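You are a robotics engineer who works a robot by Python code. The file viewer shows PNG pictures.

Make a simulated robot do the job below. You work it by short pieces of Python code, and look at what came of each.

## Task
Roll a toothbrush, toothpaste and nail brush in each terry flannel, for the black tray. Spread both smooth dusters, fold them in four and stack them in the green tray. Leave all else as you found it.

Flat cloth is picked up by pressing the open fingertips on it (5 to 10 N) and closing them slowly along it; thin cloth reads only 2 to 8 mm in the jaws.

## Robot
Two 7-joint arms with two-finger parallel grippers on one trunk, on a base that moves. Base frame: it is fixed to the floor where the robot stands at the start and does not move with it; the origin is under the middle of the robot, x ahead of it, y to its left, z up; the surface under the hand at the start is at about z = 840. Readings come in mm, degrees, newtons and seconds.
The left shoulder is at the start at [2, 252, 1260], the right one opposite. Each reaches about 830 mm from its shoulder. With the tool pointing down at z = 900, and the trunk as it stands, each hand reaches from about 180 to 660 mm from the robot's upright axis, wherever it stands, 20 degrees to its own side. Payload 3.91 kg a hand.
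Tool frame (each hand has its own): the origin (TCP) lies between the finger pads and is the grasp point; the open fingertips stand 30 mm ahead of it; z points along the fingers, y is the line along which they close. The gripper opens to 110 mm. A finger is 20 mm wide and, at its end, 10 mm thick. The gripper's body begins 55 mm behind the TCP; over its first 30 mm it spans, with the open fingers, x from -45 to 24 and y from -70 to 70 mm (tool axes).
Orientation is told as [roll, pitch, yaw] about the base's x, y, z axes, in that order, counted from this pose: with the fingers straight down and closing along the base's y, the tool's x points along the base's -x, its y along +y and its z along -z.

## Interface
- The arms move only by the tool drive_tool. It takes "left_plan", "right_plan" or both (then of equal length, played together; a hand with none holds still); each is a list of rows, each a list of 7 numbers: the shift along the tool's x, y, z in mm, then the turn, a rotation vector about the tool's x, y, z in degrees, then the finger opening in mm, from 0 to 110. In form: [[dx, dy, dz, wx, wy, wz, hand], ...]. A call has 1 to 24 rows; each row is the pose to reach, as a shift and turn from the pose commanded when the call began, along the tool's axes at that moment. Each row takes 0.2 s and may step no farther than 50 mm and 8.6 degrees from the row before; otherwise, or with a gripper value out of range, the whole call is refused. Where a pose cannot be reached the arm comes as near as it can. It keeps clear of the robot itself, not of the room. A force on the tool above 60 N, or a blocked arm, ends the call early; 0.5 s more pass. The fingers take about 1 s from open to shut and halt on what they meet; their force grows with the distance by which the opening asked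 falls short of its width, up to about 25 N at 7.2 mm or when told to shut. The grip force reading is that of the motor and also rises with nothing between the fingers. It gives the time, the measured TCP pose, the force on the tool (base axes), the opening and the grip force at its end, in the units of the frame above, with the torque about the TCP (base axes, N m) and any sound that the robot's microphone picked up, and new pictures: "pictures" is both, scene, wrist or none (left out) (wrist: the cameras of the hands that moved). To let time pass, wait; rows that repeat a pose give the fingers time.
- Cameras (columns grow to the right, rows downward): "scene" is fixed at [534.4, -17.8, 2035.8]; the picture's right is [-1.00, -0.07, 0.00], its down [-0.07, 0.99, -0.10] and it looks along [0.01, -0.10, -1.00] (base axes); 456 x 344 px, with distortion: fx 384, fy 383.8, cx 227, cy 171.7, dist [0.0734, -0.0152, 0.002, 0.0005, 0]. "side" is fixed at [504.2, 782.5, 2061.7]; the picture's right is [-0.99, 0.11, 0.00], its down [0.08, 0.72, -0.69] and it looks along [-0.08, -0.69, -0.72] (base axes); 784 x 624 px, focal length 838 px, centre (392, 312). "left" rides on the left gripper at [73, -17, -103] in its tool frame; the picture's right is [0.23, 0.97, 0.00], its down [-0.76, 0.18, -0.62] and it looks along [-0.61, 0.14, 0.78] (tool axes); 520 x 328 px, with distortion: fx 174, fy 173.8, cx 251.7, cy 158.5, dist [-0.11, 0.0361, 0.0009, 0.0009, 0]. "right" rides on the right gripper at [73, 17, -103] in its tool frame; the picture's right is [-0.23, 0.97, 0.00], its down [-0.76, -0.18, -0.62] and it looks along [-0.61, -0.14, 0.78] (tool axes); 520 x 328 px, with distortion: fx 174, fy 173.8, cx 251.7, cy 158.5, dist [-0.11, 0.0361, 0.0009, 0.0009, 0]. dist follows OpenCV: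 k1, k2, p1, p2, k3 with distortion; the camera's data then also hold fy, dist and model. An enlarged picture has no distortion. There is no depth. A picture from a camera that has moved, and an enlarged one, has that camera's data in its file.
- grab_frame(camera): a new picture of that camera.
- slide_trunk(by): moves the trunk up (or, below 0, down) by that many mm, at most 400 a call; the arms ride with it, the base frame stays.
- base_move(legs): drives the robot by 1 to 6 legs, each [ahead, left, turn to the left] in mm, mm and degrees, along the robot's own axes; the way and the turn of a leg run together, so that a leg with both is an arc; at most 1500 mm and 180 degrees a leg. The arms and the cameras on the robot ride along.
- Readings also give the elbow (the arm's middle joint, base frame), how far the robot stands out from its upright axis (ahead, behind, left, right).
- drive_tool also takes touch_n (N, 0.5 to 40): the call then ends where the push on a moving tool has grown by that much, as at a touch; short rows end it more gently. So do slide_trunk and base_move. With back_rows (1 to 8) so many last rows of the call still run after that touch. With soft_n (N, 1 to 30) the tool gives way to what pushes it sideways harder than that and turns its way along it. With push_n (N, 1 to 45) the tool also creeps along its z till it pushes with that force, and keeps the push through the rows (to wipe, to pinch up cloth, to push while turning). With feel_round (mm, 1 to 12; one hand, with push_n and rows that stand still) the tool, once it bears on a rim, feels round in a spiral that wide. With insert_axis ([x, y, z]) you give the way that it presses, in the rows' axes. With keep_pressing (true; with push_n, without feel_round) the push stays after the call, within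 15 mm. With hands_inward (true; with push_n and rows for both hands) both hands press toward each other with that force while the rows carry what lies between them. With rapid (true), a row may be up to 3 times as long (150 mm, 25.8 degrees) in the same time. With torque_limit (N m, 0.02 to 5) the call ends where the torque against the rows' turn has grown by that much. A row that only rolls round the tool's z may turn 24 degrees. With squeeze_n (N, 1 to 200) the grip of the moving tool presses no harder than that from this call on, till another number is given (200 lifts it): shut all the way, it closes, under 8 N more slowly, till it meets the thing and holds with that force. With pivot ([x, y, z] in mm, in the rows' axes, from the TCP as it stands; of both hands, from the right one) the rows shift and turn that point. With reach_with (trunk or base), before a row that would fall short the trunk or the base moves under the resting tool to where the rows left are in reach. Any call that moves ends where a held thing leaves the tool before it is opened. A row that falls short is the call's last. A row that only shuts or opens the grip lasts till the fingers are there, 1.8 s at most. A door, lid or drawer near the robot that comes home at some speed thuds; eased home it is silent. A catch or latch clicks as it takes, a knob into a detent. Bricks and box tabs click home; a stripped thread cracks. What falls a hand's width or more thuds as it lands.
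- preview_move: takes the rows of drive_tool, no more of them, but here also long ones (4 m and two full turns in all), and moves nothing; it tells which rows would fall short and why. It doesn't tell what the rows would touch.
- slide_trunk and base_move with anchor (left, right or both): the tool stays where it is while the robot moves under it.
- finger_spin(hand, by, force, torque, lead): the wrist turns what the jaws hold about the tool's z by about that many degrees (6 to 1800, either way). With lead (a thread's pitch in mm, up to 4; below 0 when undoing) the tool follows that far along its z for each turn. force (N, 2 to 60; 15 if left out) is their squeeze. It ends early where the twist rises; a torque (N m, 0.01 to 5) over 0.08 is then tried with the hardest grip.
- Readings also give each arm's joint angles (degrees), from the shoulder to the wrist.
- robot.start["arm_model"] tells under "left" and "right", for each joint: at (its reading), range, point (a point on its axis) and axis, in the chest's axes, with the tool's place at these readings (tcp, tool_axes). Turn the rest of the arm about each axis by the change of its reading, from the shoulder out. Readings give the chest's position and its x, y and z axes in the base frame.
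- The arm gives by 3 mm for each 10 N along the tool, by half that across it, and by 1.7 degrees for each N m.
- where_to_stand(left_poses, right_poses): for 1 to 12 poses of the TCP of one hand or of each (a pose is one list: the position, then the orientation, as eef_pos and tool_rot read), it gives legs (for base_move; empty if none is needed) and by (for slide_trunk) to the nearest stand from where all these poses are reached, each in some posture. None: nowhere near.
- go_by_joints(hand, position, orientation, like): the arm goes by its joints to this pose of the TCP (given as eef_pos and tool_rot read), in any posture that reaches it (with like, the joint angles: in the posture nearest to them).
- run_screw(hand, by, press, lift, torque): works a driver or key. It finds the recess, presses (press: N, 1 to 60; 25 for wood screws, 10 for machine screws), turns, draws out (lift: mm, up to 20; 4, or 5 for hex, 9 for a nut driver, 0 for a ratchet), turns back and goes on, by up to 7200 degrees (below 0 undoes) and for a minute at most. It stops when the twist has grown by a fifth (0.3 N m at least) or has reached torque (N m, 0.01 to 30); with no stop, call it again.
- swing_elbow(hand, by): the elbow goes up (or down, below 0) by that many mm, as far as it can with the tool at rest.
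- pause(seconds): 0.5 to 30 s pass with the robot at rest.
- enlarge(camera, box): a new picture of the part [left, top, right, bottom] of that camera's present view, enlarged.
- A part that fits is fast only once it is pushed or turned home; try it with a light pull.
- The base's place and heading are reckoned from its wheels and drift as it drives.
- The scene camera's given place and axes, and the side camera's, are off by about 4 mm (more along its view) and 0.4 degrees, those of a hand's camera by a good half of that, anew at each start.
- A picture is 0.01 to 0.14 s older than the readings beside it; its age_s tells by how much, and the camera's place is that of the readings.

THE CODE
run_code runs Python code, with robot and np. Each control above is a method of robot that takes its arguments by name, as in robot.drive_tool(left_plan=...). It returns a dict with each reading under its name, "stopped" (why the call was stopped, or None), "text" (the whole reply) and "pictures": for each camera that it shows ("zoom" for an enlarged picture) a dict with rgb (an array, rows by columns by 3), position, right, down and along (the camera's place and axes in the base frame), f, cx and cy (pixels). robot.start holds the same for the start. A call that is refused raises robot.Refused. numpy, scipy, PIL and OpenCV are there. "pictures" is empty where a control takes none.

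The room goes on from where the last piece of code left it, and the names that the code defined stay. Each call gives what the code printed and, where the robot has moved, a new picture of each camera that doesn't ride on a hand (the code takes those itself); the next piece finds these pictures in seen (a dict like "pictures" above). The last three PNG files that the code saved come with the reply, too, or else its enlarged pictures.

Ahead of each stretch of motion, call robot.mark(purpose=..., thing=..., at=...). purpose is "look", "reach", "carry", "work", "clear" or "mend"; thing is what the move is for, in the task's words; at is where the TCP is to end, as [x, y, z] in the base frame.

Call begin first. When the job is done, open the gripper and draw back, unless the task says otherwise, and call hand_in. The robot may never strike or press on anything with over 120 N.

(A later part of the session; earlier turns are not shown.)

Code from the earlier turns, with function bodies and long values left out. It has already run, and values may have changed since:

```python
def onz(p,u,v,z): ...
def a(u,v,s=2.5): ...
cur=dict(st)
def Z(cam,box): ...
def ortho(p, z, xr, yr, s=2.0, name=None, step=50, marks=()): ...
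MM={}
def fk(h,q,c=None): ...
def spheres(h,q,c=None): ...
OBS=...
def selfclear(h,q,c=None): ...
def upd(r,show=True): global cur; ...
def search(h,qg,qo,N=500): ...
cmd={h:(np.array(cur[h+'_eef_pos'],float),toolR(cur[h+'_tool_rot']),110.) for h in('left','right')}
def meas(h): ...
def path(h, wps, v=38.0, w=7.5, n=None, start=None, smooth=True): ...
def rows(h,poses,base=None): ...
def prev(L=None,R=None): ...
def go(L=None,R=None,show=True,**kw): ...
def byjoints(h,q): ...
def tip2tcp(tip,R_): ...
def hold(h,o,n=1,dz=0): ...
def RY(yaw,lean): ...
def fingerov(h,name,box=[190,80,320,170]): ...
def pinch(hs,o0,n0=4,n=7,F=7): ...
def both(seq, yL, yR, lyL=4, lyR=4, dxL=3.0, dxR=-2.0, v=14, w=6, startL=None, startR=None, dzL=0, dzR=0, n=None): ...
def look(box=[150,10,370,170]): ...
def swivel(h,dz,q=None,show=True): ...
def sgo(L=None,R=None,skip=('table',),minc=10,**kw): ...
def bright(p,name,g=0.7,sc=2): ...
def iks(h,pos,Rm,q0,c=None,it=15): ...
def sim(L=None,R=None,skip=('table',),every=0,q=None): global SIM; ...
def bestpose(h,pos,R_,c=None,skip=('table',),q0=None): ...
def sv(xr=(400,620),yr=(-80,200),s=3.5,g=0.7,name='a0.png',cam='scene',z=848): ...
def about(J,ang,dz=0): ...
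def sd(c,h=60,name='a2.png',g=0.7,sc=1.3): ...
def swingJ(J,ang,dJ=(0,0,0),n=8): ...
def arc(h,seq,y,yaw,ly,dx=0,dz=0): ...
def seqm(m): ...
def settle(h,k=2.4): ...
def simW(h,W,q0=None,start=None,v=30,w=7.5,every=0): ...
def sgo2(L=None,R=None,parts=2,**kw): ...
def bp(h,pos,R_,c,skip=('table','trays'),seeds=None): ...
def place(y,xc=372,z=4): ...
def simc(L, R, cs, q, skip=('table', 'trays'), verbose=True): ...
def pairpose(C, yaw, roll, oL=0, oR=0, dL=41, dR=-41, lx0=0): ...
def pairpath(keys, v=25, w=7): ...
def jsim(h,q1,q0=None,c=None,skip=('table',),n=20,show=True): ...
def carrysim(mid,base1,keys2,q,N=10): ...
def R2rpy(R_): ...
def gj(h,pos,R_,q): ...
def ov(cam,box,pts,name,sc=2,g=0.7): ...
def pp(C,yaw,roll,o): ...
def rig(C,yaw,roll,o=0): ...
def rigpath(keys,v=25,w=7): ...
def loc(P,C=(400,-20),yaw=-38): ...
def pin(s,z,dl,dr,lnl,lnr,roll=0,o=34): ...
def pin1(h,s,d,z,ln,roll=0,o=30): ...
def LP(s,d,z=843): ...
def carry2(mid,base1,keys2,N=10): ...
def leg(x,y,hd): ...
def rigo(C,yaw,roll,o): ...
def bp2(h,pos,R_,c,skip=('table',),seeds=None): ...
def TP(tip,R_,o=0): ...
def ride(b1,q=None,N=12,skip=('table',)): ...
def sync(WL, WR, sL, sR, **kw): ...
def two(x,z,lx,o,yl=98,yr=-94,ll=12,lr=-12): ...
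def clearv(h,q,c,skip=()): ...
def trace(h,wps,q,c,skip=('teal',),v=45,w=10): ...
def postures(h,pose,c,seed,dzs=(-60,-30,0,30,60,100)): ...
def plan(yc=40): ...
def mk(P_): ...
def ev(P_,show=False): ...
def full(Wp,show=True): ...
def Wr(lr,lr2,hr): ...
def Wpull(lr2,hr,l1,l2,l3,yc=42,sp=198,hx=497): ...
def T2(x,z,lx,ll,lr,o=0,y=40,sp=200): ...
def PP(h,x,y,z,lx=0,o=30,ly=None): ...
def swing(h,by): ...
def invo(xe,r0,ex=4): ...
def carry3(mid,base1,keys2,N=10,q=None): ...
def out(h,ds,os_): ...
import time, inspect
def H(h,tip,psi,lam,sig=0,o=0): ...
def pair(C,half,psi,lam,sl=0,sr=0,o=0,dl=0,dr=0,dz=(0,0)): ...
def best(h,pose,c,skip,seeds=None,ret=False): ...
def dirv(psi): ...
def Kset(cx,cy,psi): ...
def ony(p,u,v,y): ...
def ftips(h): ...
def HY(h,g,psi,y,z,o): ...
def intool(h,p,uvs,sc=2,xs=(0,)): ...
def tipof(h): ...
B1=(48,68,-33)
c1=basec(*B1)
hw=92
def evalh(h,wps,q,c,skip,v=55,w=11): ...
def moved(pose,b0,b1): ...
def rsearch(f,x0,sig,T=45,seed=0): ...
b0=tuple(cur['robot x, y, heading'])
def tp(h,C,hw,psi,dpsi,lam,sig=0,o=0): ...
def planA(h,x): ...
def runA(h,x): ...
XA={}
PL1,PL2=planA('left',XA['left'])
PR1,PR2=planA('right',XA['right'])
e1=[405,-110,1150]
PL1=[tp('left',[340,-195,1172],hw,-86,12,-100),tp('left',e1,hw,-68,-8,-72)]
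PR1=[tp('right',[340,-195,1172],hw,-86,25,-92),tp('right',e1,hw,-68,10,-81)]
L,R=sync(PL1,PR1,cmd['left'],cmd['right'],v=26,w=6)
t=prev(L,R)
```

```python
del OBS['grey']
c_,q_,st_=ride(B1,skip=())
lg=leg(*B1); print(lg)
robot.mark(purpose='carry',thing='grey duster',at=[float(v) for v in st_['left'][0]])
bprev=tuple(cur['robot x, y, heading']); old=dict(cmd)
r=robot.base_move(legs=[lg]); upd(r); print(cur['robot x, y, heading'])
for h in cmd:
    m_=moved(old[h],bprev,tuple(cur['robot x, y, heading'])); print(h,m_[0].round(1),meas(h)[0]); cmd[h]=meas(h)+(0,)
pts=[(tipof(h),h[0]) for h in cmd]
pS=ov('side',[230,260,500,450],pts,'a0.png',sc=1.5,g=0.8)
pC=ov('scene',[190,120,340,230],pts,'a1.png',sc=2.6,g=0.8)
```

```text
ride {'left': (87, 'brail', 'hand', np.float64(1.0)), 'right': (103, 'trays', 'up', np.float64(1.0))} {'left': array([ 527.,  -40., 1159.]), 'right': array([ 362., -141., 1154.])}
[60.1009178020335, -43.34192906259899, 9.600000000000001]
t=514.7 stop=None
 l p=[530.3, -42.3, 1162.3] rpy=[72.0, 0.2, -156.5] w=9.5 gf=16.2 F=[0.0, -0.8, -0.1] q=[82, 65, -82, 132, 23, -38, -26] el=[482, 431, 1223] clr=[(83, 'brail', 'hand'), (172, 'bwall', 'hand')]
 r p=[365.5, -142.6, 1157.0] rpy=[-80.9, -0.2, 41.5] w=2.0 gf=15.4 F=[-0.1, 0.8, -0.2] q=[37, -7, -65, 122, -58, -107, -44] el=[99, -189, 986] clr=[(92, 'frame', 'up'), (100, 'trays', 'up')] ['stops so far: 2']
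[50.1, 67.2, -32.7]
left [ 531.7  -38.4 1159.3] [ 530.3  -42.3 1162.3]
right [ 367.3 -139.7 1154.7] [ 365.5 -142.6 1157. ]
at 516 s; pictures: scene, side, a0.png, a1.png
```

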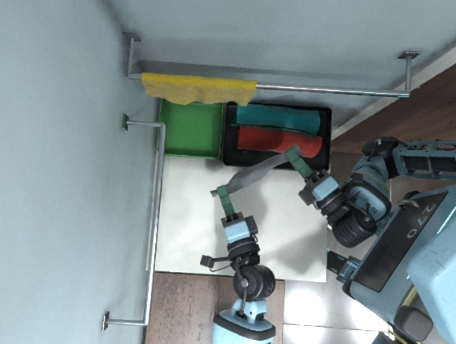

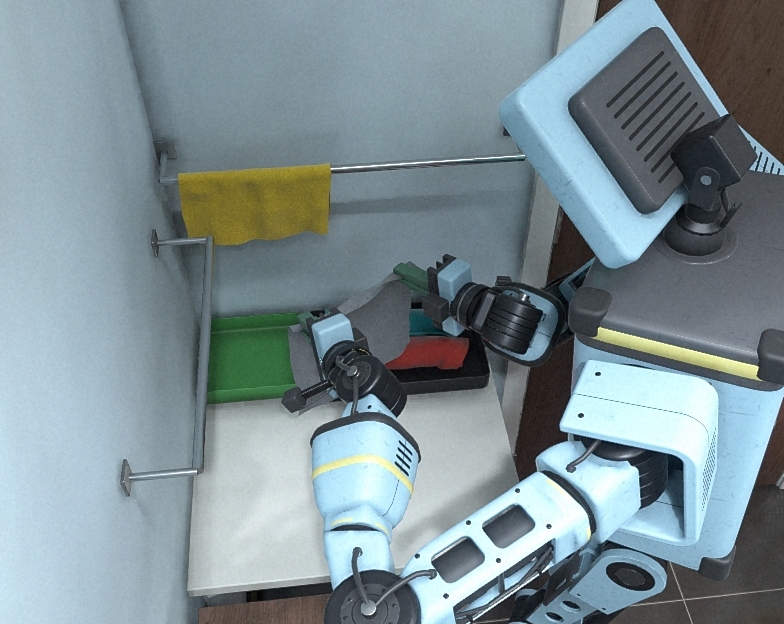

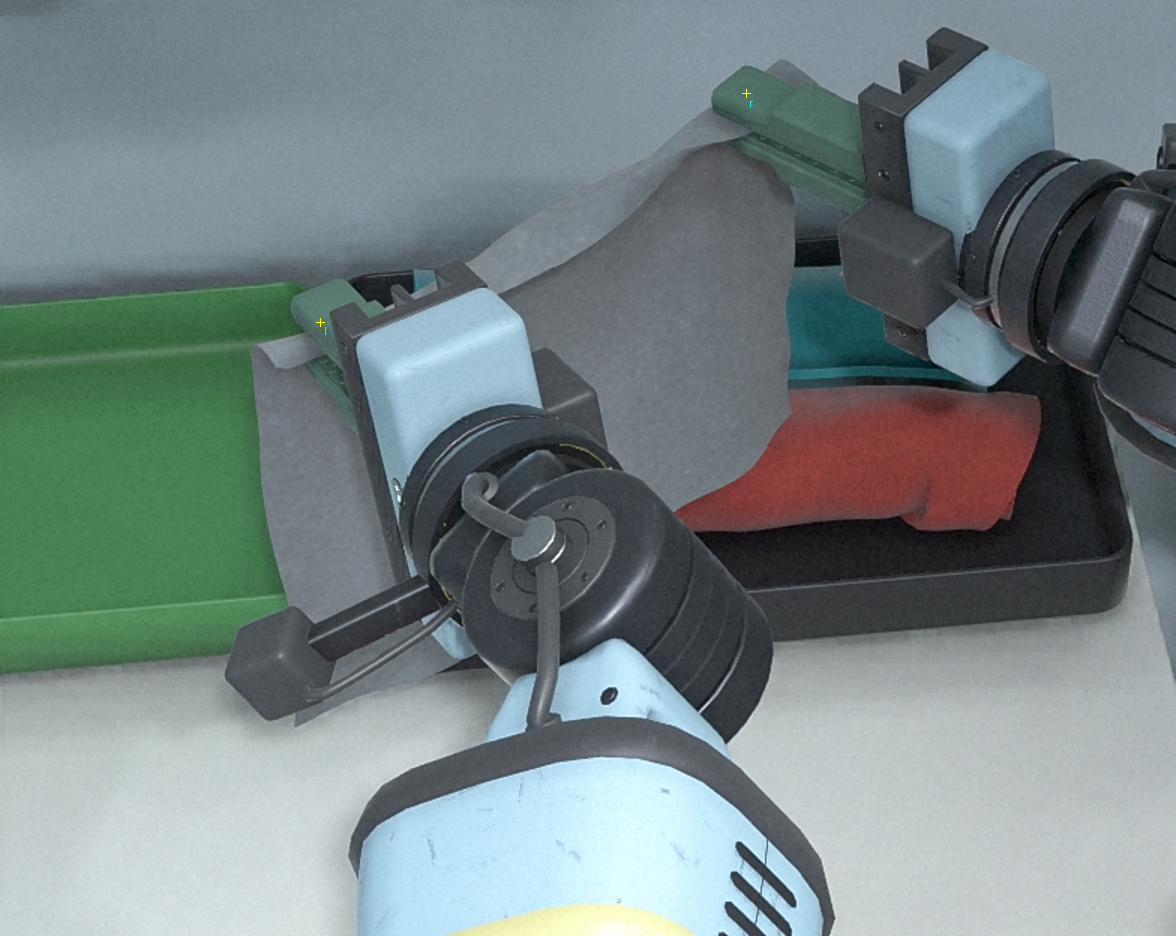

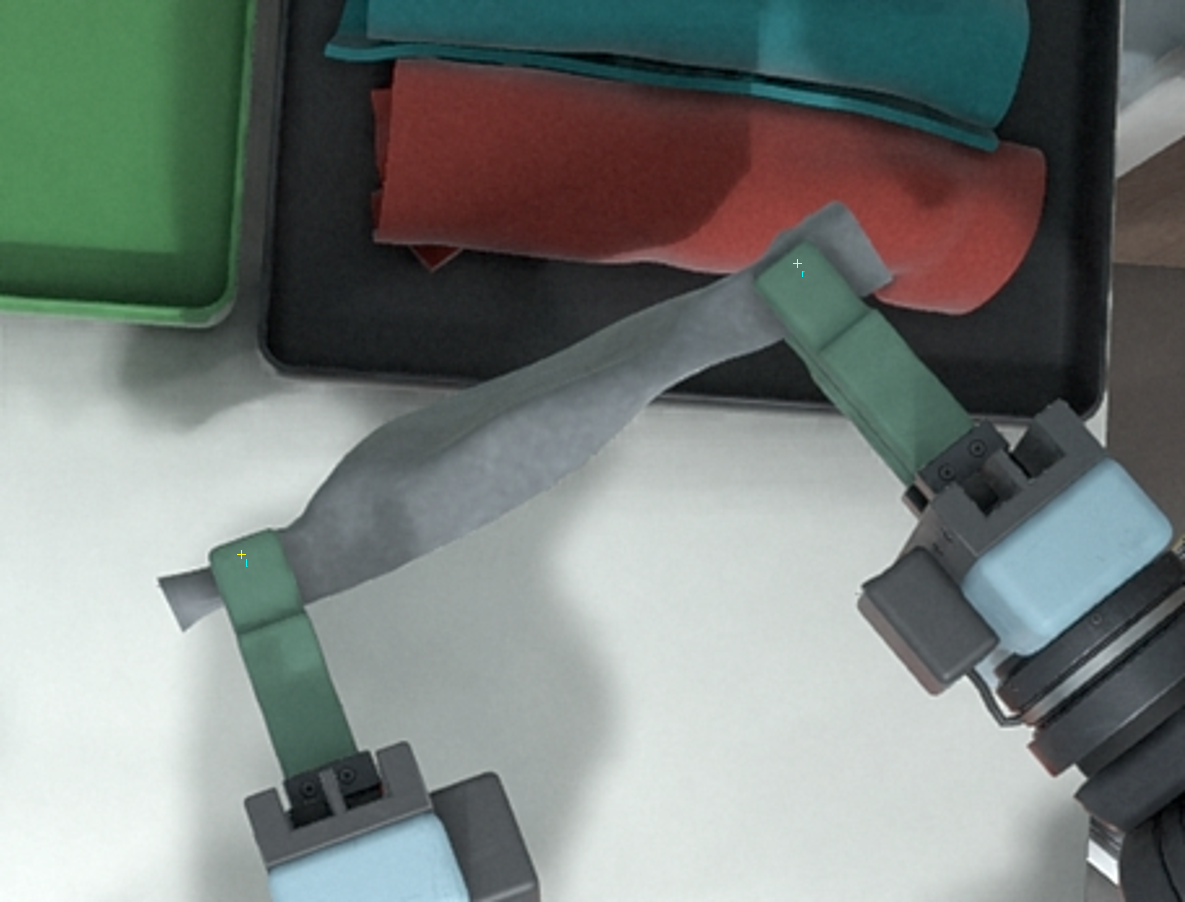

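```python
for y in(-50,-60): print(ony(pS,*a(297,725,1.5),y))
xa=XA['left']; xb=XA['right']; hw=92.5
C=np.array([525,0,0.]); psi=-17; d=dirv(psi); offL=np.array([-1,3,0]); offR=np.array([-4,2,0])
def lay(h,x,off):
    return [tp(h,C+off+d*132+[0,0,1092],hw-1,psi,x[5],x[6],x[7]),tp(h,C+off+d*10+[0,0,965],hw-1,psi,x[8],x[9],x[10]),tp(h,C+off-d*85+[0,0,868],hw-1,psi,x[11],-29,x[12]),tp(h,C+off-d*112+[0,0,854],hw-1,psi,x[11],-24,x[12])]
WL=lay('left',xa,offL); WR=lay('right',xb,offR)
L,R=sync(WL[:1],WR[:1],cmd['left'],cmd['right'],v=30,w=6); l,r_=sync(WL[1:],WR[1:],WL[0],WR[0],v=24,w=6); L+=l; R+=r_
sp=[np.linalg.norm(p[0]+p[1]@[0,0,30]-q_[0]-q_[1]@[0,0,30]) for p,q_ in zip(L,R)]; print(len(L),np.round(sp))
sim(L,R,('table','trays')); prev(L,R)
```

```text
[566.5 -50.  953.5]
[567.3 -60.  940.1]
23 [179. 175. 173. 172. 173. 176. 180. 185. 185. 185. 185. 185. 185. 185.
 185. 185. 185. 185. 185. 185. 185. 185. 185.]
sim left {'c': (49, 'brail', 'hand', 7), 's': 104, 'e': 0.3} [  54.   51.  -90.  132.   27. -100.   12.] [ 461.  386. 1103.]
sim right {'c': (52, 'frame', 'up', 14), 's': 39, 'e': 0.3} [ 28.   3. -58. 105.  12. -88. -46.] [  35. -214.  957.]
sim arm-arm 45
preview: every row is in reach
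at 518 s; pictures: scene, side
```

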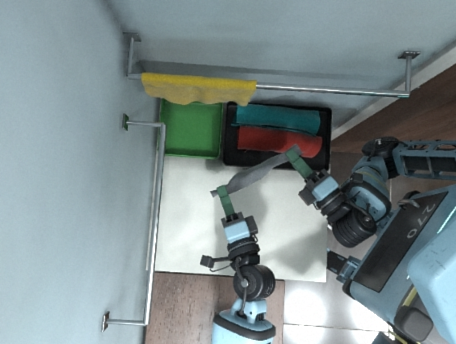

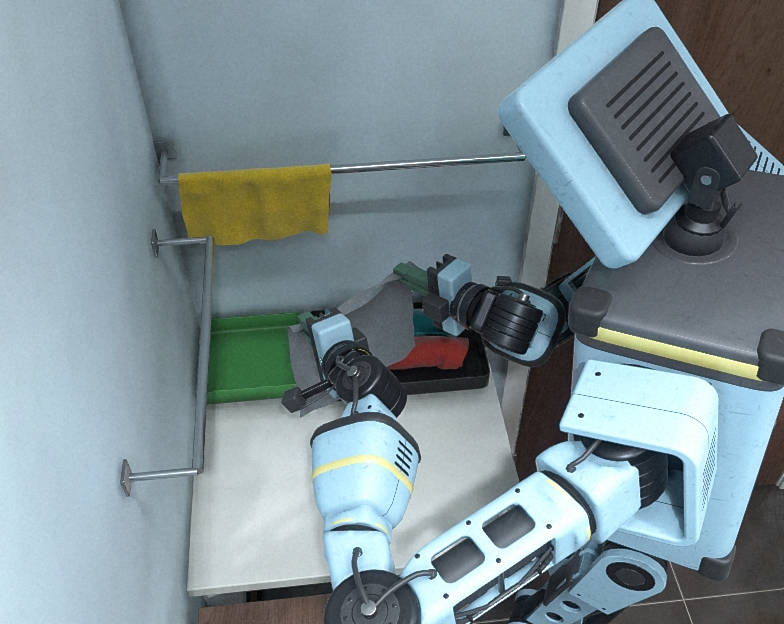

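```python
def lay(h,x,off):
    return [tp(h,C+off+d*132+[0,0,1072],hw-1.5,psi,x[5],x[6],x[7]),tp(h,C+off+d*10+[0,0,957],hw-1.5,psi,x[8],x[9],x[10]),tp(h,C+off-d*85+[0,0,867],hw-1.5,psi,x[11],-29,x[12]),tp(h,C+off-d*112+[0,0,854],hw-1.5,psi,x[11],-24,x[12])]
WL=lay('left',xa,offL); WR=lay('right',xb,offR)
L,R=sync(WL[:1],WR[:1],cmd['left'],cmd['right'],v=30,w=6); l,r_=sync(WL[1:],WR[1:],WL[0],WR[0],v=24,w=6); L+=l; R+=r_
robot.mark(purpose='work',thing='grey duster',at=[float(v) for v in WL[-1][0]])
r=sgo(L,R,skip=('table','trays'))
sv((330,730),(-190,190),2.6)
for h in('left','right'):
    bright(Z(h,[100,0,420,210]),'a1.png' if h=='left' else 'a2.png',0.8,1.8)
```

```text
sim left {'c': (62, 'brail', 'hand', 8), 's': 104, 'e': 0.3} [  53.   51.  -89.  132.   26. -101.   11.] [ 459.  386. 1100.]
sim right {'c': (60, 'frame', 'up', 15), 's': 39, 'e': 0.2} [ 27.   2. -57. 105.  11. -89. -47.] [  32. -206.  954.]
sim arm-arm 44
preview: every row is in reach
t=523.9 stop=None
 l p=[429.5, 120.0, 884.1] rpy=[25.0, 10.7, -100.7] w=9.2 gf=14.9 F=[0.2, -0.5, 0.0] q=[53, 51, -88, 133, 26, -101, 12] el=[459, 387, 1100] clr=[(115, 'box', 'fore'), (131, 'counter', 'hand')]
 r p=[373.8, -54.1, 883.6] rpy=[-24.8, -10.3, 77.7] w=2.0 gf=15.7 F=[-0.4, 0.2, 0.0] q=[24, 0, -54, 105, 7, -90, -51] el=[25, -188, 948] clr=[(64, 'trays', 'hand'), (99, 'frame', 'up')] ["left joints allow a turn about the tool's z of: [220.0, -240.0]", "right joints allow a turn about the tool's z of: [10.0, -220.0]", 'stops so far: 2']
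at 524 s; pictures: scene, side, a0.png, a1.png, a2.png
```

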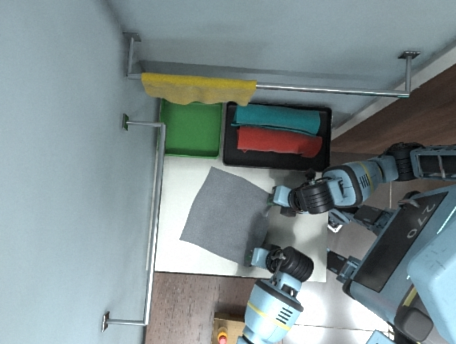

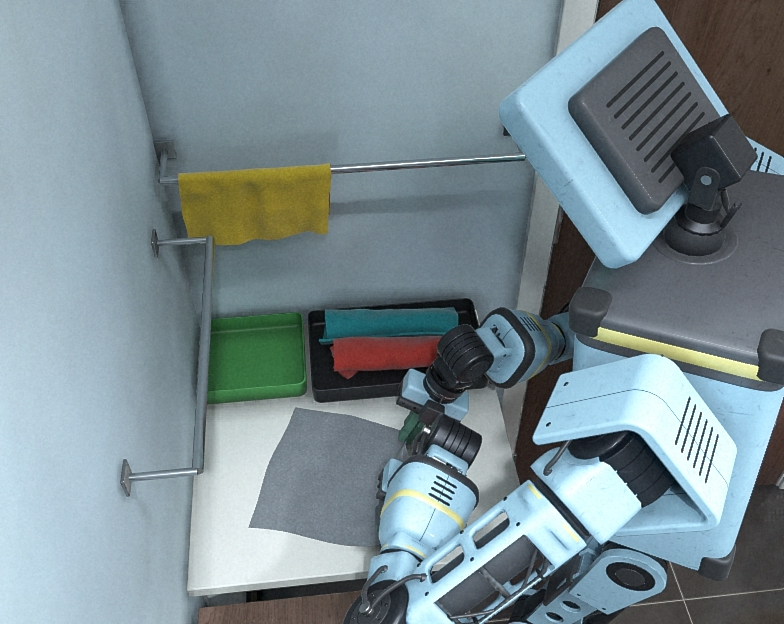

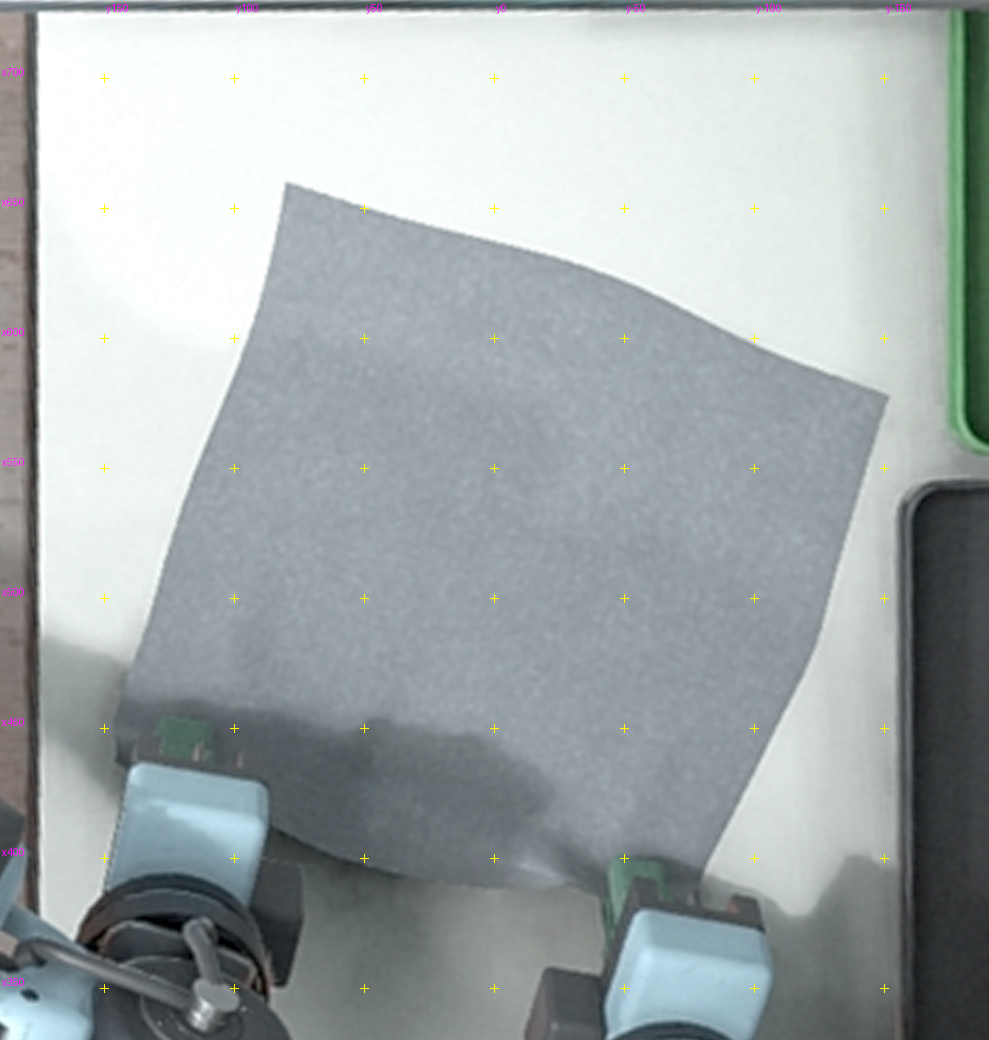

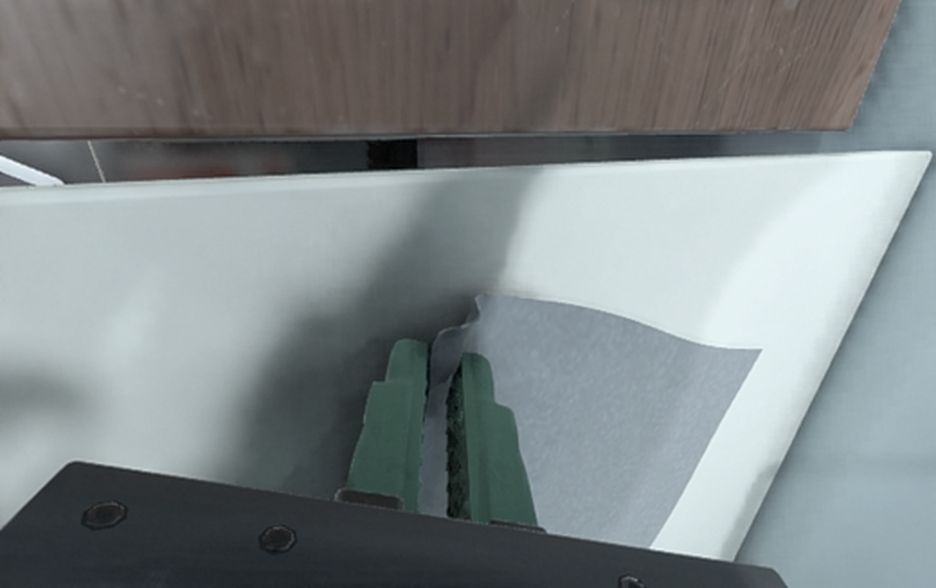

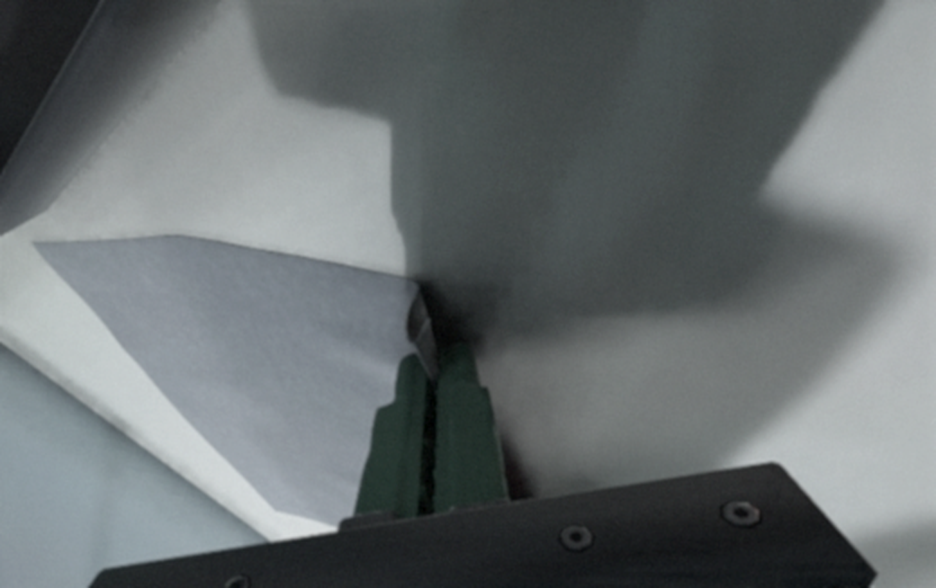

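```python
def rel(h,x,off):
    return [tp(h,C+off-d*122+[0,0,854],hw-1.5,psi,x[11],-24,x[12],18),tp(h,C+off-d*142+[0,0,856],hw-1.5,psi,x[11],-24,x[12],26),tp(h,C+off-d*152+[0,0,900],hw,psi,x[11],-22,x[12],30)]
WL=rel('left',xa,offL); WR=rel('right',xb,offR)
L=path('left',WL[:1],n=3)+path('left',WL[1:2],n=3,start=WL[0])+path('left',WL[2:],n=2,start=WL[1])
R=path('right',WR[:1],n=3)+path('right',WR[1:2],n=3,start=WR[0])+path('right',WR[2:],n=2,start=WR[1])
robot.mark(purpose='clear',thing='grey duster',at=[float(v) for v in WL[-1][0]])
r=sgo(L,R,skip=('table','trays'))
pT=sv((330,730),(-190,190),2.6,z=842)
for h in('left','right'):
    bright(Z(h,[100,0,420,210]),'a1.png' if h=='left' else 'a2.png',0.8,1.8)
```

```text
sim left {'c': (111, 'box', 'fore', 5), 's': 69, 'e': 14.6} [  45.   49.  -77.  140.   29. -113.    9.] [ 444.  386. 1077.]
sim right {'c': (100, 'frame', 'up', 0), 's': 27, 'e': 0.1} [  23.   -1.  -54.  116.    8. -102.  -49.] [  20. -182.  946.]
sim arm-arm 39
Traceback (most recent call last):
  File "code258", line 7, in <module>
    r=sgo(L,R,skip=('table','trays'))
  File "code39", line 31, in sgo
    if any(w['c'][0]<minc or w['s']<0 or w['e']>3 for w in worst.values()): raise RuntimeError('gate: not moved')
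                                                                            ^^^^^^^^^^^^^^^^^^^^^^^^^^^^^^^^^^^^^
RuntimeError: gate: not moved
at 524 s; pictures: none, as the robot has not moved
```

```python
for lam,sg,back,dp in((-32,-12,140,0),(-35,-20,138,0),(-30,0,138,0),(-30,-20,138,-10),(-30,-20,138,10),(-20,-25,135,0)):
    WL=[tp('left',C+offL-d*121+[0,0,854],hw-1.5,psi,1,-25,-13,18),tp('left',C+offL-d*138+[0,0,857],hw-1.5,psi,1,-27,-14,26),tp('left',C+offL-d*back+[0,0,895],hw,psi,dp,lam,sg,30)]
    print(lam,sg,dp,[o_[1:5] for o_ in trace('left',[cmd['left']]+WL,cur['left_joint angles'],None,skip=('table','trays'),v=15,w=4)][1:])
```

```text
-32 -12 0 [(69, np.float64(0.0), 7, [50, 48, -91, 135, 21, -108, 16]), (53, np.float64(11.2), 3, [52, 49, -91, 140, 17, -112, 16])]
-35 -20 0 [(69, np.float64(0.0), 7, [50, 48, -91, 135, 21, -108, 16]), (48, np.float64(0.2), 2, [82, 35, -125, 138, 36, -111, 45])]
-30 0 0 [(69, np.float64(0.0), 7, [50, 48, -91, 135, 21, -108, 16]), (59, np.float64(25.7), 3, [28, 56, -65, 141, 12, -94, -1])]
-30 -20 -10 [(69, np.float64(0.0), 7, [50, 48, -91, 135, 21, -108, 16]), (47, np.float64(0.1), 2, [64, 47, -105, 141, 23, -112, 17])]
-30 -20 10 [(69, np.float64(0.0), 7, [50, 48, -91, 135, 21, -108, 16]), (70, np.float64(0.1), 9, [87, 34, -124, 135, 50, -105, 51])]
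-20 -25 0 [(69, np.float64(0.0), 7, [50, 48, -91, 135, 21, -108, 16]), (76, np.float64(0.2), 9, [82, 39, -115, 133, 53, -105, 31])]
at 524 s; pictures: none, as the robot has not moved
```

```python
WL=[tp('left',C+offL-d*121+[0,0,854],hw-1.5,psi,1,-24,-13,18),tp('left',C+offL-d*140+[0,0,857],hw-1.5,psi,2,-24,-16,26),tp('left',C+offL-d*138+[0,0,895],hw,psi,4,-20,-25,30)]
WR=[tp('right',C+offR-d*121+[0,0,854],hw-1.5,psi,0,-24,-11,18),tp('right',C+offR-d*140+[0,0,857],hw-1.5,psi,0,-24,-11,26),tp('right',C+offR-d*138+[0,0,895],hw,psi,0,-20,-11,30)]
def legs(h,W,ns):
    out=[]; s=cmd[h]
    for w_,n in zip(W,ns): out+=path(h,[w_],n=n,start=s); s=w_
    return out
L=legs('left',WL,(3,3,2)); R=legs('right',WR,(3,3,2))
robot.mark(purpose='clear',thing='grey duster',at=[float(v) for v in WL[-1][0]])
r=sgo(L,R,skip=('table','trays'))
pT=sv((330,730),(-190,190),2.6,z=842)
for h in('left','right'):
    bright(Z(h,[100,0,420,210]),'a1.png' if h=='left' else 'a2.png',0.8,1.8)
```

```text
sim left {'c': (93, 'brail', 'up', 7), 's': 79, 'e': 0.2} [  89.   36. -121.  132.   59. -100.   38.] [ 517.  268. 1208.]
sim right {'c': (100, 'frame', 'up', 0), 's': 24, 'e': 0} [  24.   -2.  -52.  112.   10. -102.  -50.] [  34. -181.  951.]
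sim arm-arm -3
preview: every row is in reach
t=526.0 stop=None
 l p=[406.7, 122.2, 923.4] rpy=[21.9, 23.1, -94.0] w=30.2 gf=0.1 F=[0.2, -0.6, 0.2] q=[70, 42, -100, 132, 49, -115, 27] el=[494, 316, 1134] clr=[(147, 'brail', 'up'), (169, 'box', 'fore')]
 r p=[350.6, -48.9, 924.6] rpy=[-20.6, -10.5, 77.0] w=30.0 gf=0.1 F=[-0.3, 0.2, -0.2] q=[24, -3, -52, 112, 9, -102, -51] el=[33, -178, 950] clr=[(95, 'trays', 'fore'), (106, 'frame', 'up')] ["left joints allow a turn about the tool's z of: [220.0, -140.0]", "right joints allow a turn about the tool's z of: [10.0, -170.0]", 'stops so far: 2']
at 526 s; pictures: scene, side, a0.png, a1.png, a2.png
```

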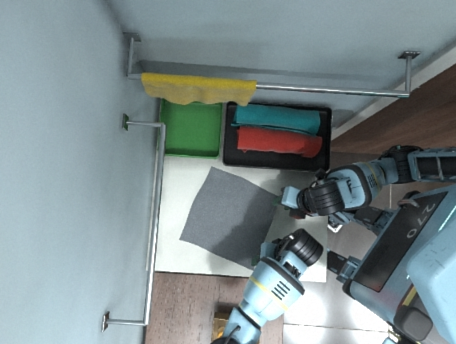

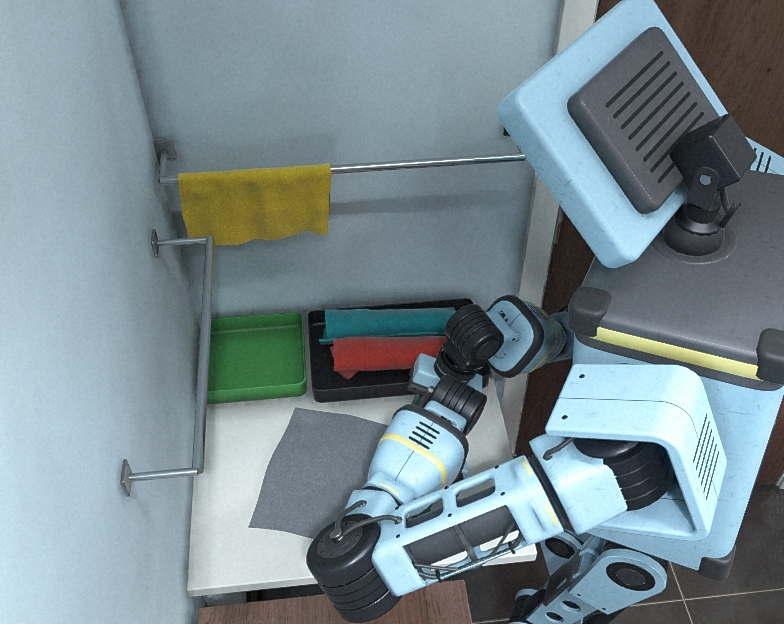

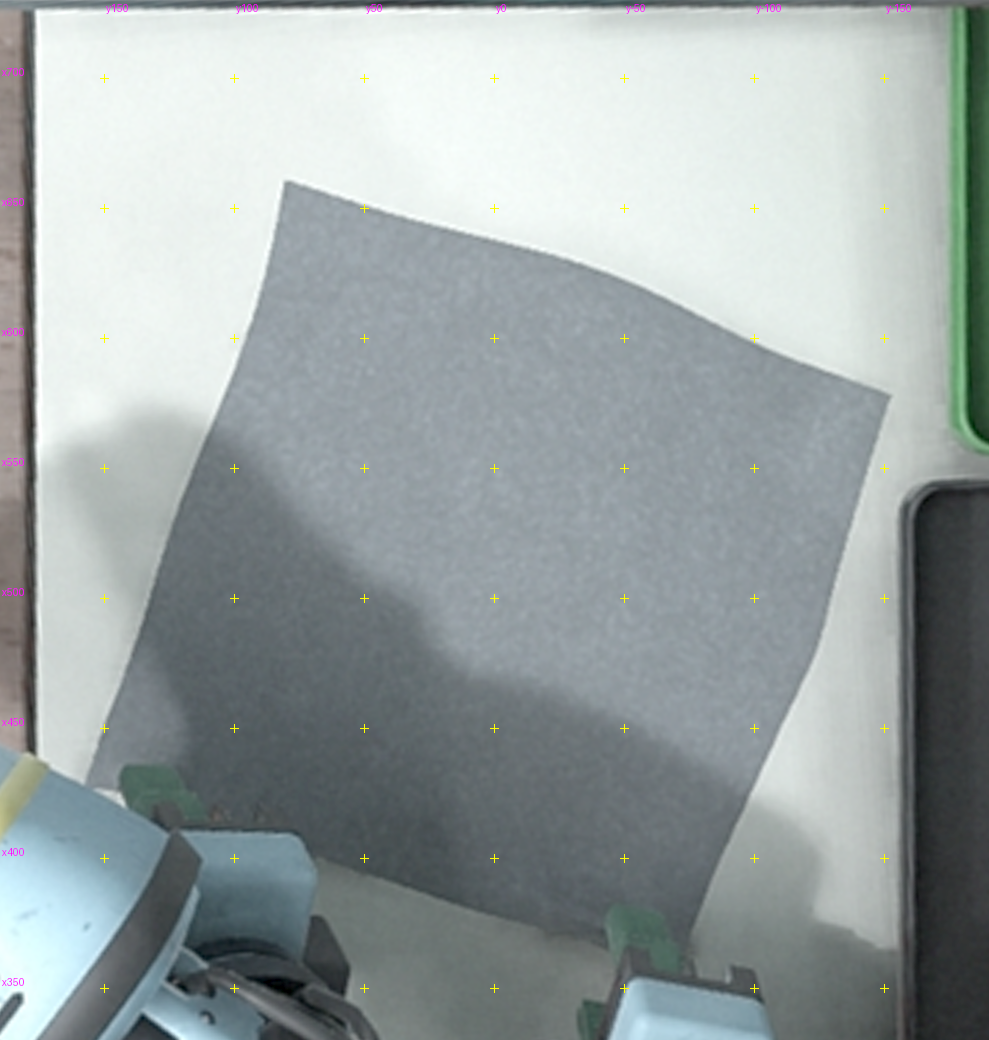

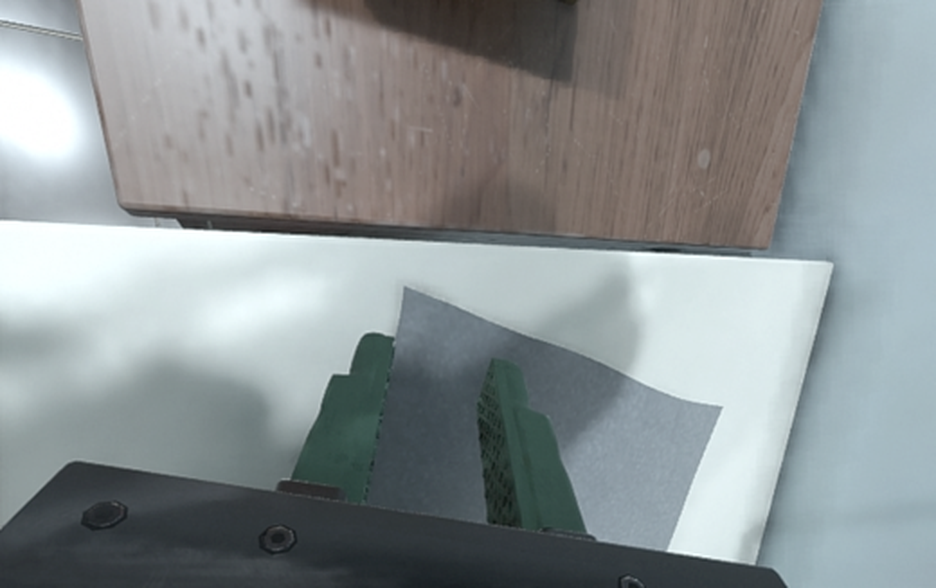

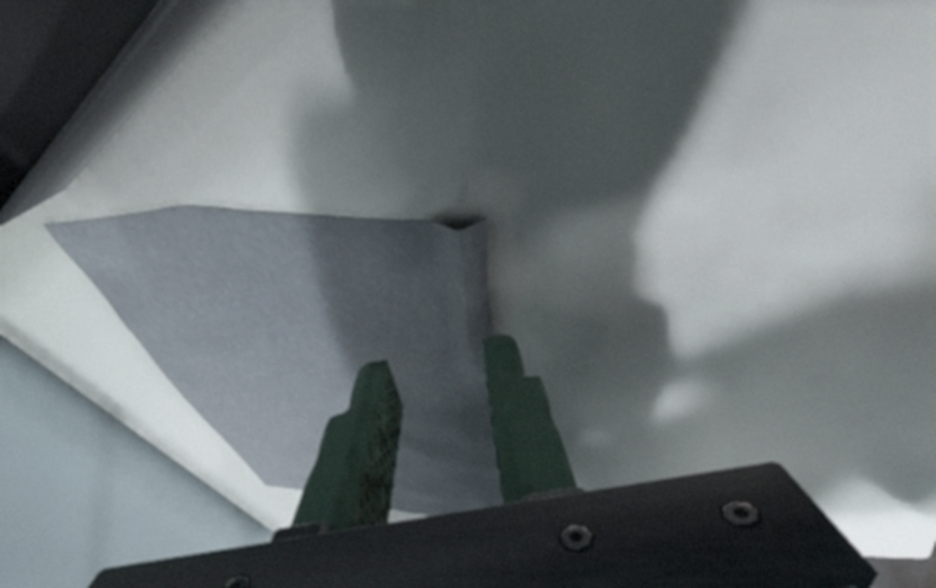

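```python
pl=Z('left',[100,0,420,210]); pr=Z('right',[100,0,420,210])
for nm,p,uv in(('L near-left',pl,(404,287)),('L far-left',pl,(722,407)),('R near-right',pr,(485,219)),('R far-right',pr,(47,224)),('R kink',pr,(185,206)),('R bump0',pr,(432,219))):
    print(nm,onz(p,*a(*uv,1.8),842))
ortho(pr,842,(330,620),(-190,30),3.4,'a1.png',50); ortho(pl,842,(390,690),(0,200),3.4,'a2.png',50)
sv((330,730),(-190,190),2.6,z=842,cam='side')
```

```text
L near-left [427.63663832 160.60730755 842.        ]
L far-left [659.61492763  83.05229921 842.        ]
R near-right [351.50588812 -68.87943648 842.        ]
R far-right [ 569.97897041 -153.42753301  842.        ]
R kink [ 475.19918955 -124.41032044  842.        ]
R bump0 [370.48275525 -76.46360983 842.        ]
at 526 s; pictures: a1.png, a2.png, a0.png
```

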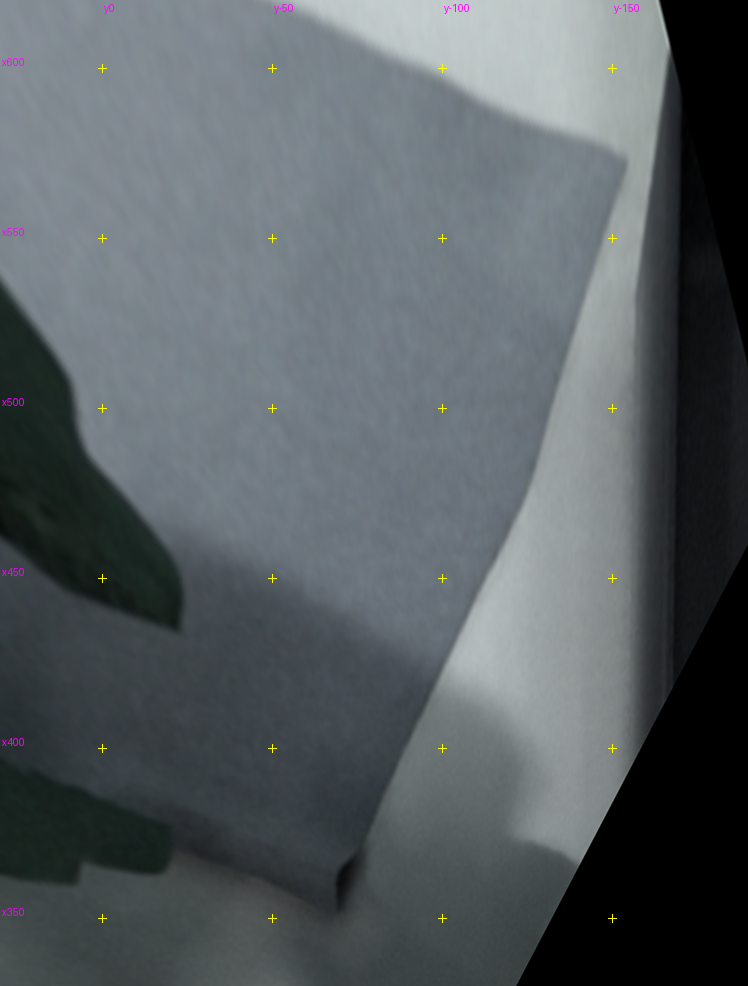

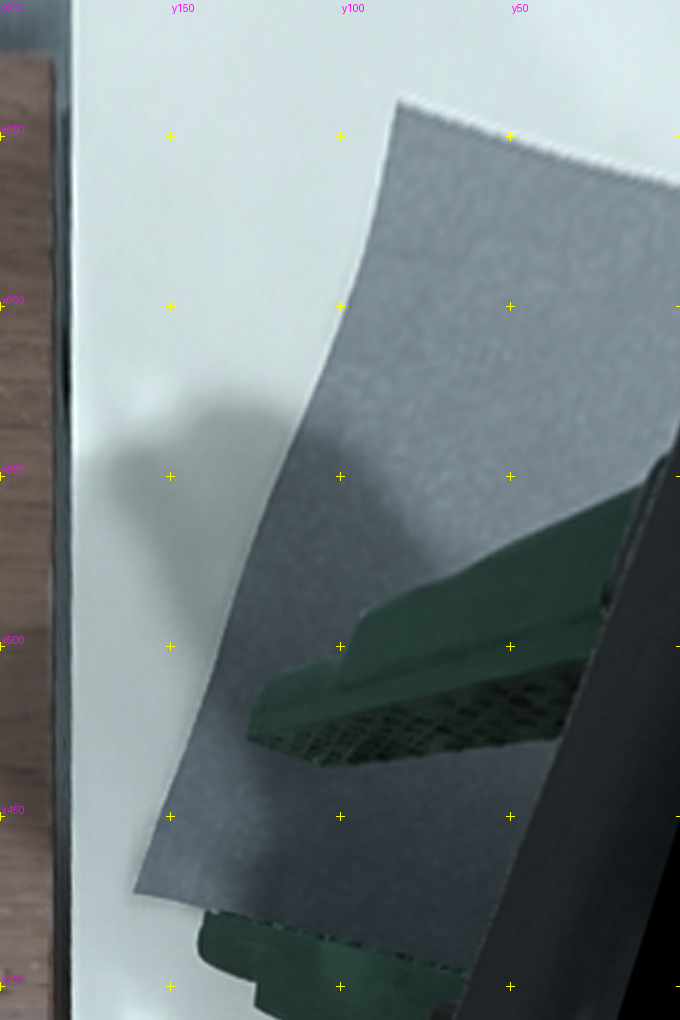

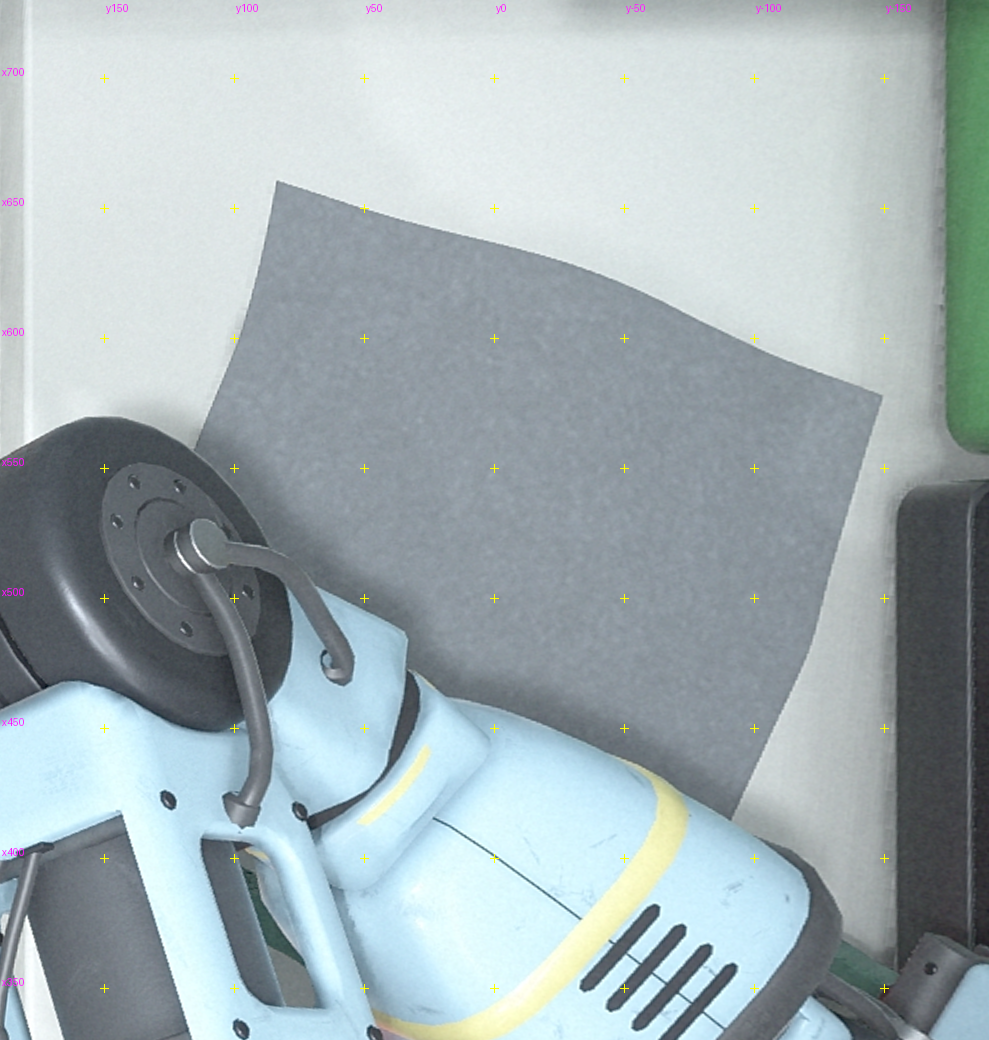

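```python
import os; print(os.cpu_count())
def hpts(h,pose):
    # finer hand model: spheres in the tool frame
    s=1 if h=='right' else -1
    loc=[([-10,y,-70],0) for y in(-70,0,70)]
    Lc=np.array([[x,y,z] for x in(-33,12) for y in(-58,-29,0,29,58) for z in(-67,-88)]+[[73,17*s,-108],[45,10*s,-125]],float); rr=np.array([13]*20+[24,12],float)
    return pose[0]+Lc@pose[1].T,rr
def aa2(ql,qr,c,pl_,pr_):
    S=[]
    for h,q,p in(('left',ql,pl_),('right',qr,pr_)):
        s=[t for t in spheres(h,q,c) if t[2]!='hand']; P=np.array([t[0] for t in s]+[p[0]+p[1]@[0,0,-130]]); rr=np.array([t[1] if t[2]!='wrist' else 60 for t in s]+[42],float)
        hp,hr=hpts(h,p); S.append((np.vstack([P,hp]),np.r_[rr,hr]))
    return (np.linalg.norm(S[0][0][:,None]-S[1][0][None],axis=2)-S[0][1][:,None]-S[1][1][None]).min()
def evalb(WL,WR,s0,q0,c,skips,v=60,w=13,detail=False):
    q={h:np.array(q0[h],float) for h in q0}; s=dict(s0); out=[]
    for k,(wl,wr) in enumerate(zip(WL,WR)):
        L,R=sync([wl],[wr],s['left'],s['right'],v=v,w=w); m={'left':(1e9,),'right':(1e9,)}; am=1e9
        for pl_,pr_ in zip(L,R):
            for h,p in(('left',pl_),('right',pr_)):
                q[h],e,er=iks(h,p[0],p[1],q[h],c); rg=MM[h][4]; cl=clearv(h,q[h],c,skips[k] if isinstance(skips,list) else skips)
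                m[h]=min(m[h],(cl[0]+(15 if cl[2]=='hand' else 0),cl[1]+' '+cl[2]),(selfclear(h,q[h],c)+25,'self'),(round(4*min((q[h]-rg[:,0]).min(),(rg[:,1]-q[h]).min())+8),'jl'),(round(50-15*(e+er-.3)),'err'))
            am=min(am,aa2(q['left'],q['right'],c,pl_,pr_)+22)
        out.append((m['left'][0],m['right'][0],am)); s={'left':wl,'right':wr}
        if detail: print(k,m['left'],m['right'],round(am),q['left'].round().astype(int).tolist(),q['right'].round().astype(int).tolist(),fk('right',q['right'],c)[0][3].round().astype(int).tolist())
    return np.array(out,float),q
PIN={'left':np.array([536,96,0.]),'right':np.array([464.7,-93.3,0])}; psi1=-19
def planB(x):
    cx,cy,p2=x[:3]; d2=dirv(p2); C2=np.array([cx,cy,0]); W={}
    hw1=99
    for h,y in(('left',x[3:17]),('right',x[17:31])):
        W[h]=[H(h,PIN[h]+[0,0,880],psi1,0,y[0],30),H(h,PIN[h]+[0,0,843],psi1,0,y[0],30),H(h,PIN[h]+[0,0,940],psi1,y[1],y[2]),
              tp(h,C2+d2*62+[0,0,965],hw1,p2,y[3],y[4],y[5]),tp(h,C2-d2*52+[0,0,854],hw1,p2,y[6],-24,y[7]),tp(h,C2-d2*76+[0,0,857],hw1,p2,y[6],-24,y[7],24),
              tp(h,C2-d2*45+[0,0,900],78,p2-35,y[8],y[9],y[10],30),tp(h,C2+[0,0,885],45,p2-90,0,0,y[11],30),tp(h,C2+[0,0,843],45,p2-90,0,0,y[11],30),tp(h,C2+[0,0,985],45,p2-90,y[12],y[13])]
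    return W['left'],W['right']
x0=np.array([515,-10,3, 0,-15,0, 0,-40,0, 0,-8, 0,-10,0, 2,-25,-5,  -5,-20,0, -10,-45,5, -8,0, 0,-15,-10, -20,-28,-26.])
q0={h:cur[h+'_joint angles'] for h in cmd}
t0=time.time(); o,q=evalb(*planB(x0),cmd,q0,None,('table','trays'),detail=True); print(time.time()-t0)
```

```text
2
0 (50, 'err') (24, 'frame up') 63 [74, 56, -90, 108, 72, -76, -22] [57, -9, -58, 66, 41, -98, -46] [173, -224, 1063]
1 (54, 'err') (54, 'err') 123 [71, 55, -91, 105, 69, -72, -23] [55, -9, -60, 62, 40, -92, -47] [168, -217, 1055]
2 (54, 'err') (31, 'frame up') 106 [78, 62, -89, 124, 59, -79, -11] [57, -4, -64, 89, 28, -100, -34] [159, -249, 1057]
3 (54, 'err') (31, 'frame up') 55 [76, 55, -92, 128, 31, -97, 21] [62, -6, -70, 76, 14, -73, -40] [180, -244, 1082]
4 (54, 'err') (3, 'frame up') 55 [64, 43, -95, 123, 38, -100, 31] [53, 4, -71, 86, 28, -80, -47] [124, -277, 1035]
5 (54, 'err') (-9, 'frame up') 57 [63, 42, -96, 126, 38, -103, 35] [51, 7, -72, 92, 27, -83, -45] [109, -289, 1029]
6 (54, 'err') (-1, 'frame up') 60 [76, 54, -92, 118, 61, -76, -21] [48, 1, -63, 95, 29, -97, -23] [121, -253, 1020]
7 (54, 'err') (48, 'frame up') 58 [82, 39, -95, 89, 80, -76, -92] [50, -10, -68, 81, 26, -89, 37] [155, -201, 1035]
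8 (54, 'err') (54, 'err') 59 [78, 37, -97, 85, 78, -72, -94] [48, -10, -70, 76, 24, -83, 36] [146, -197, 1024]
9 (27, 'brail wrist') (-2608, 'err') 8 [91, 44, -91, 98, 87, -81, -116] [94, -18, -87, 45, 76, -106, 87] [243, -205, 1249]
0.3683650493621826
at 526 s; pictures: none, as the robot has not moved
```

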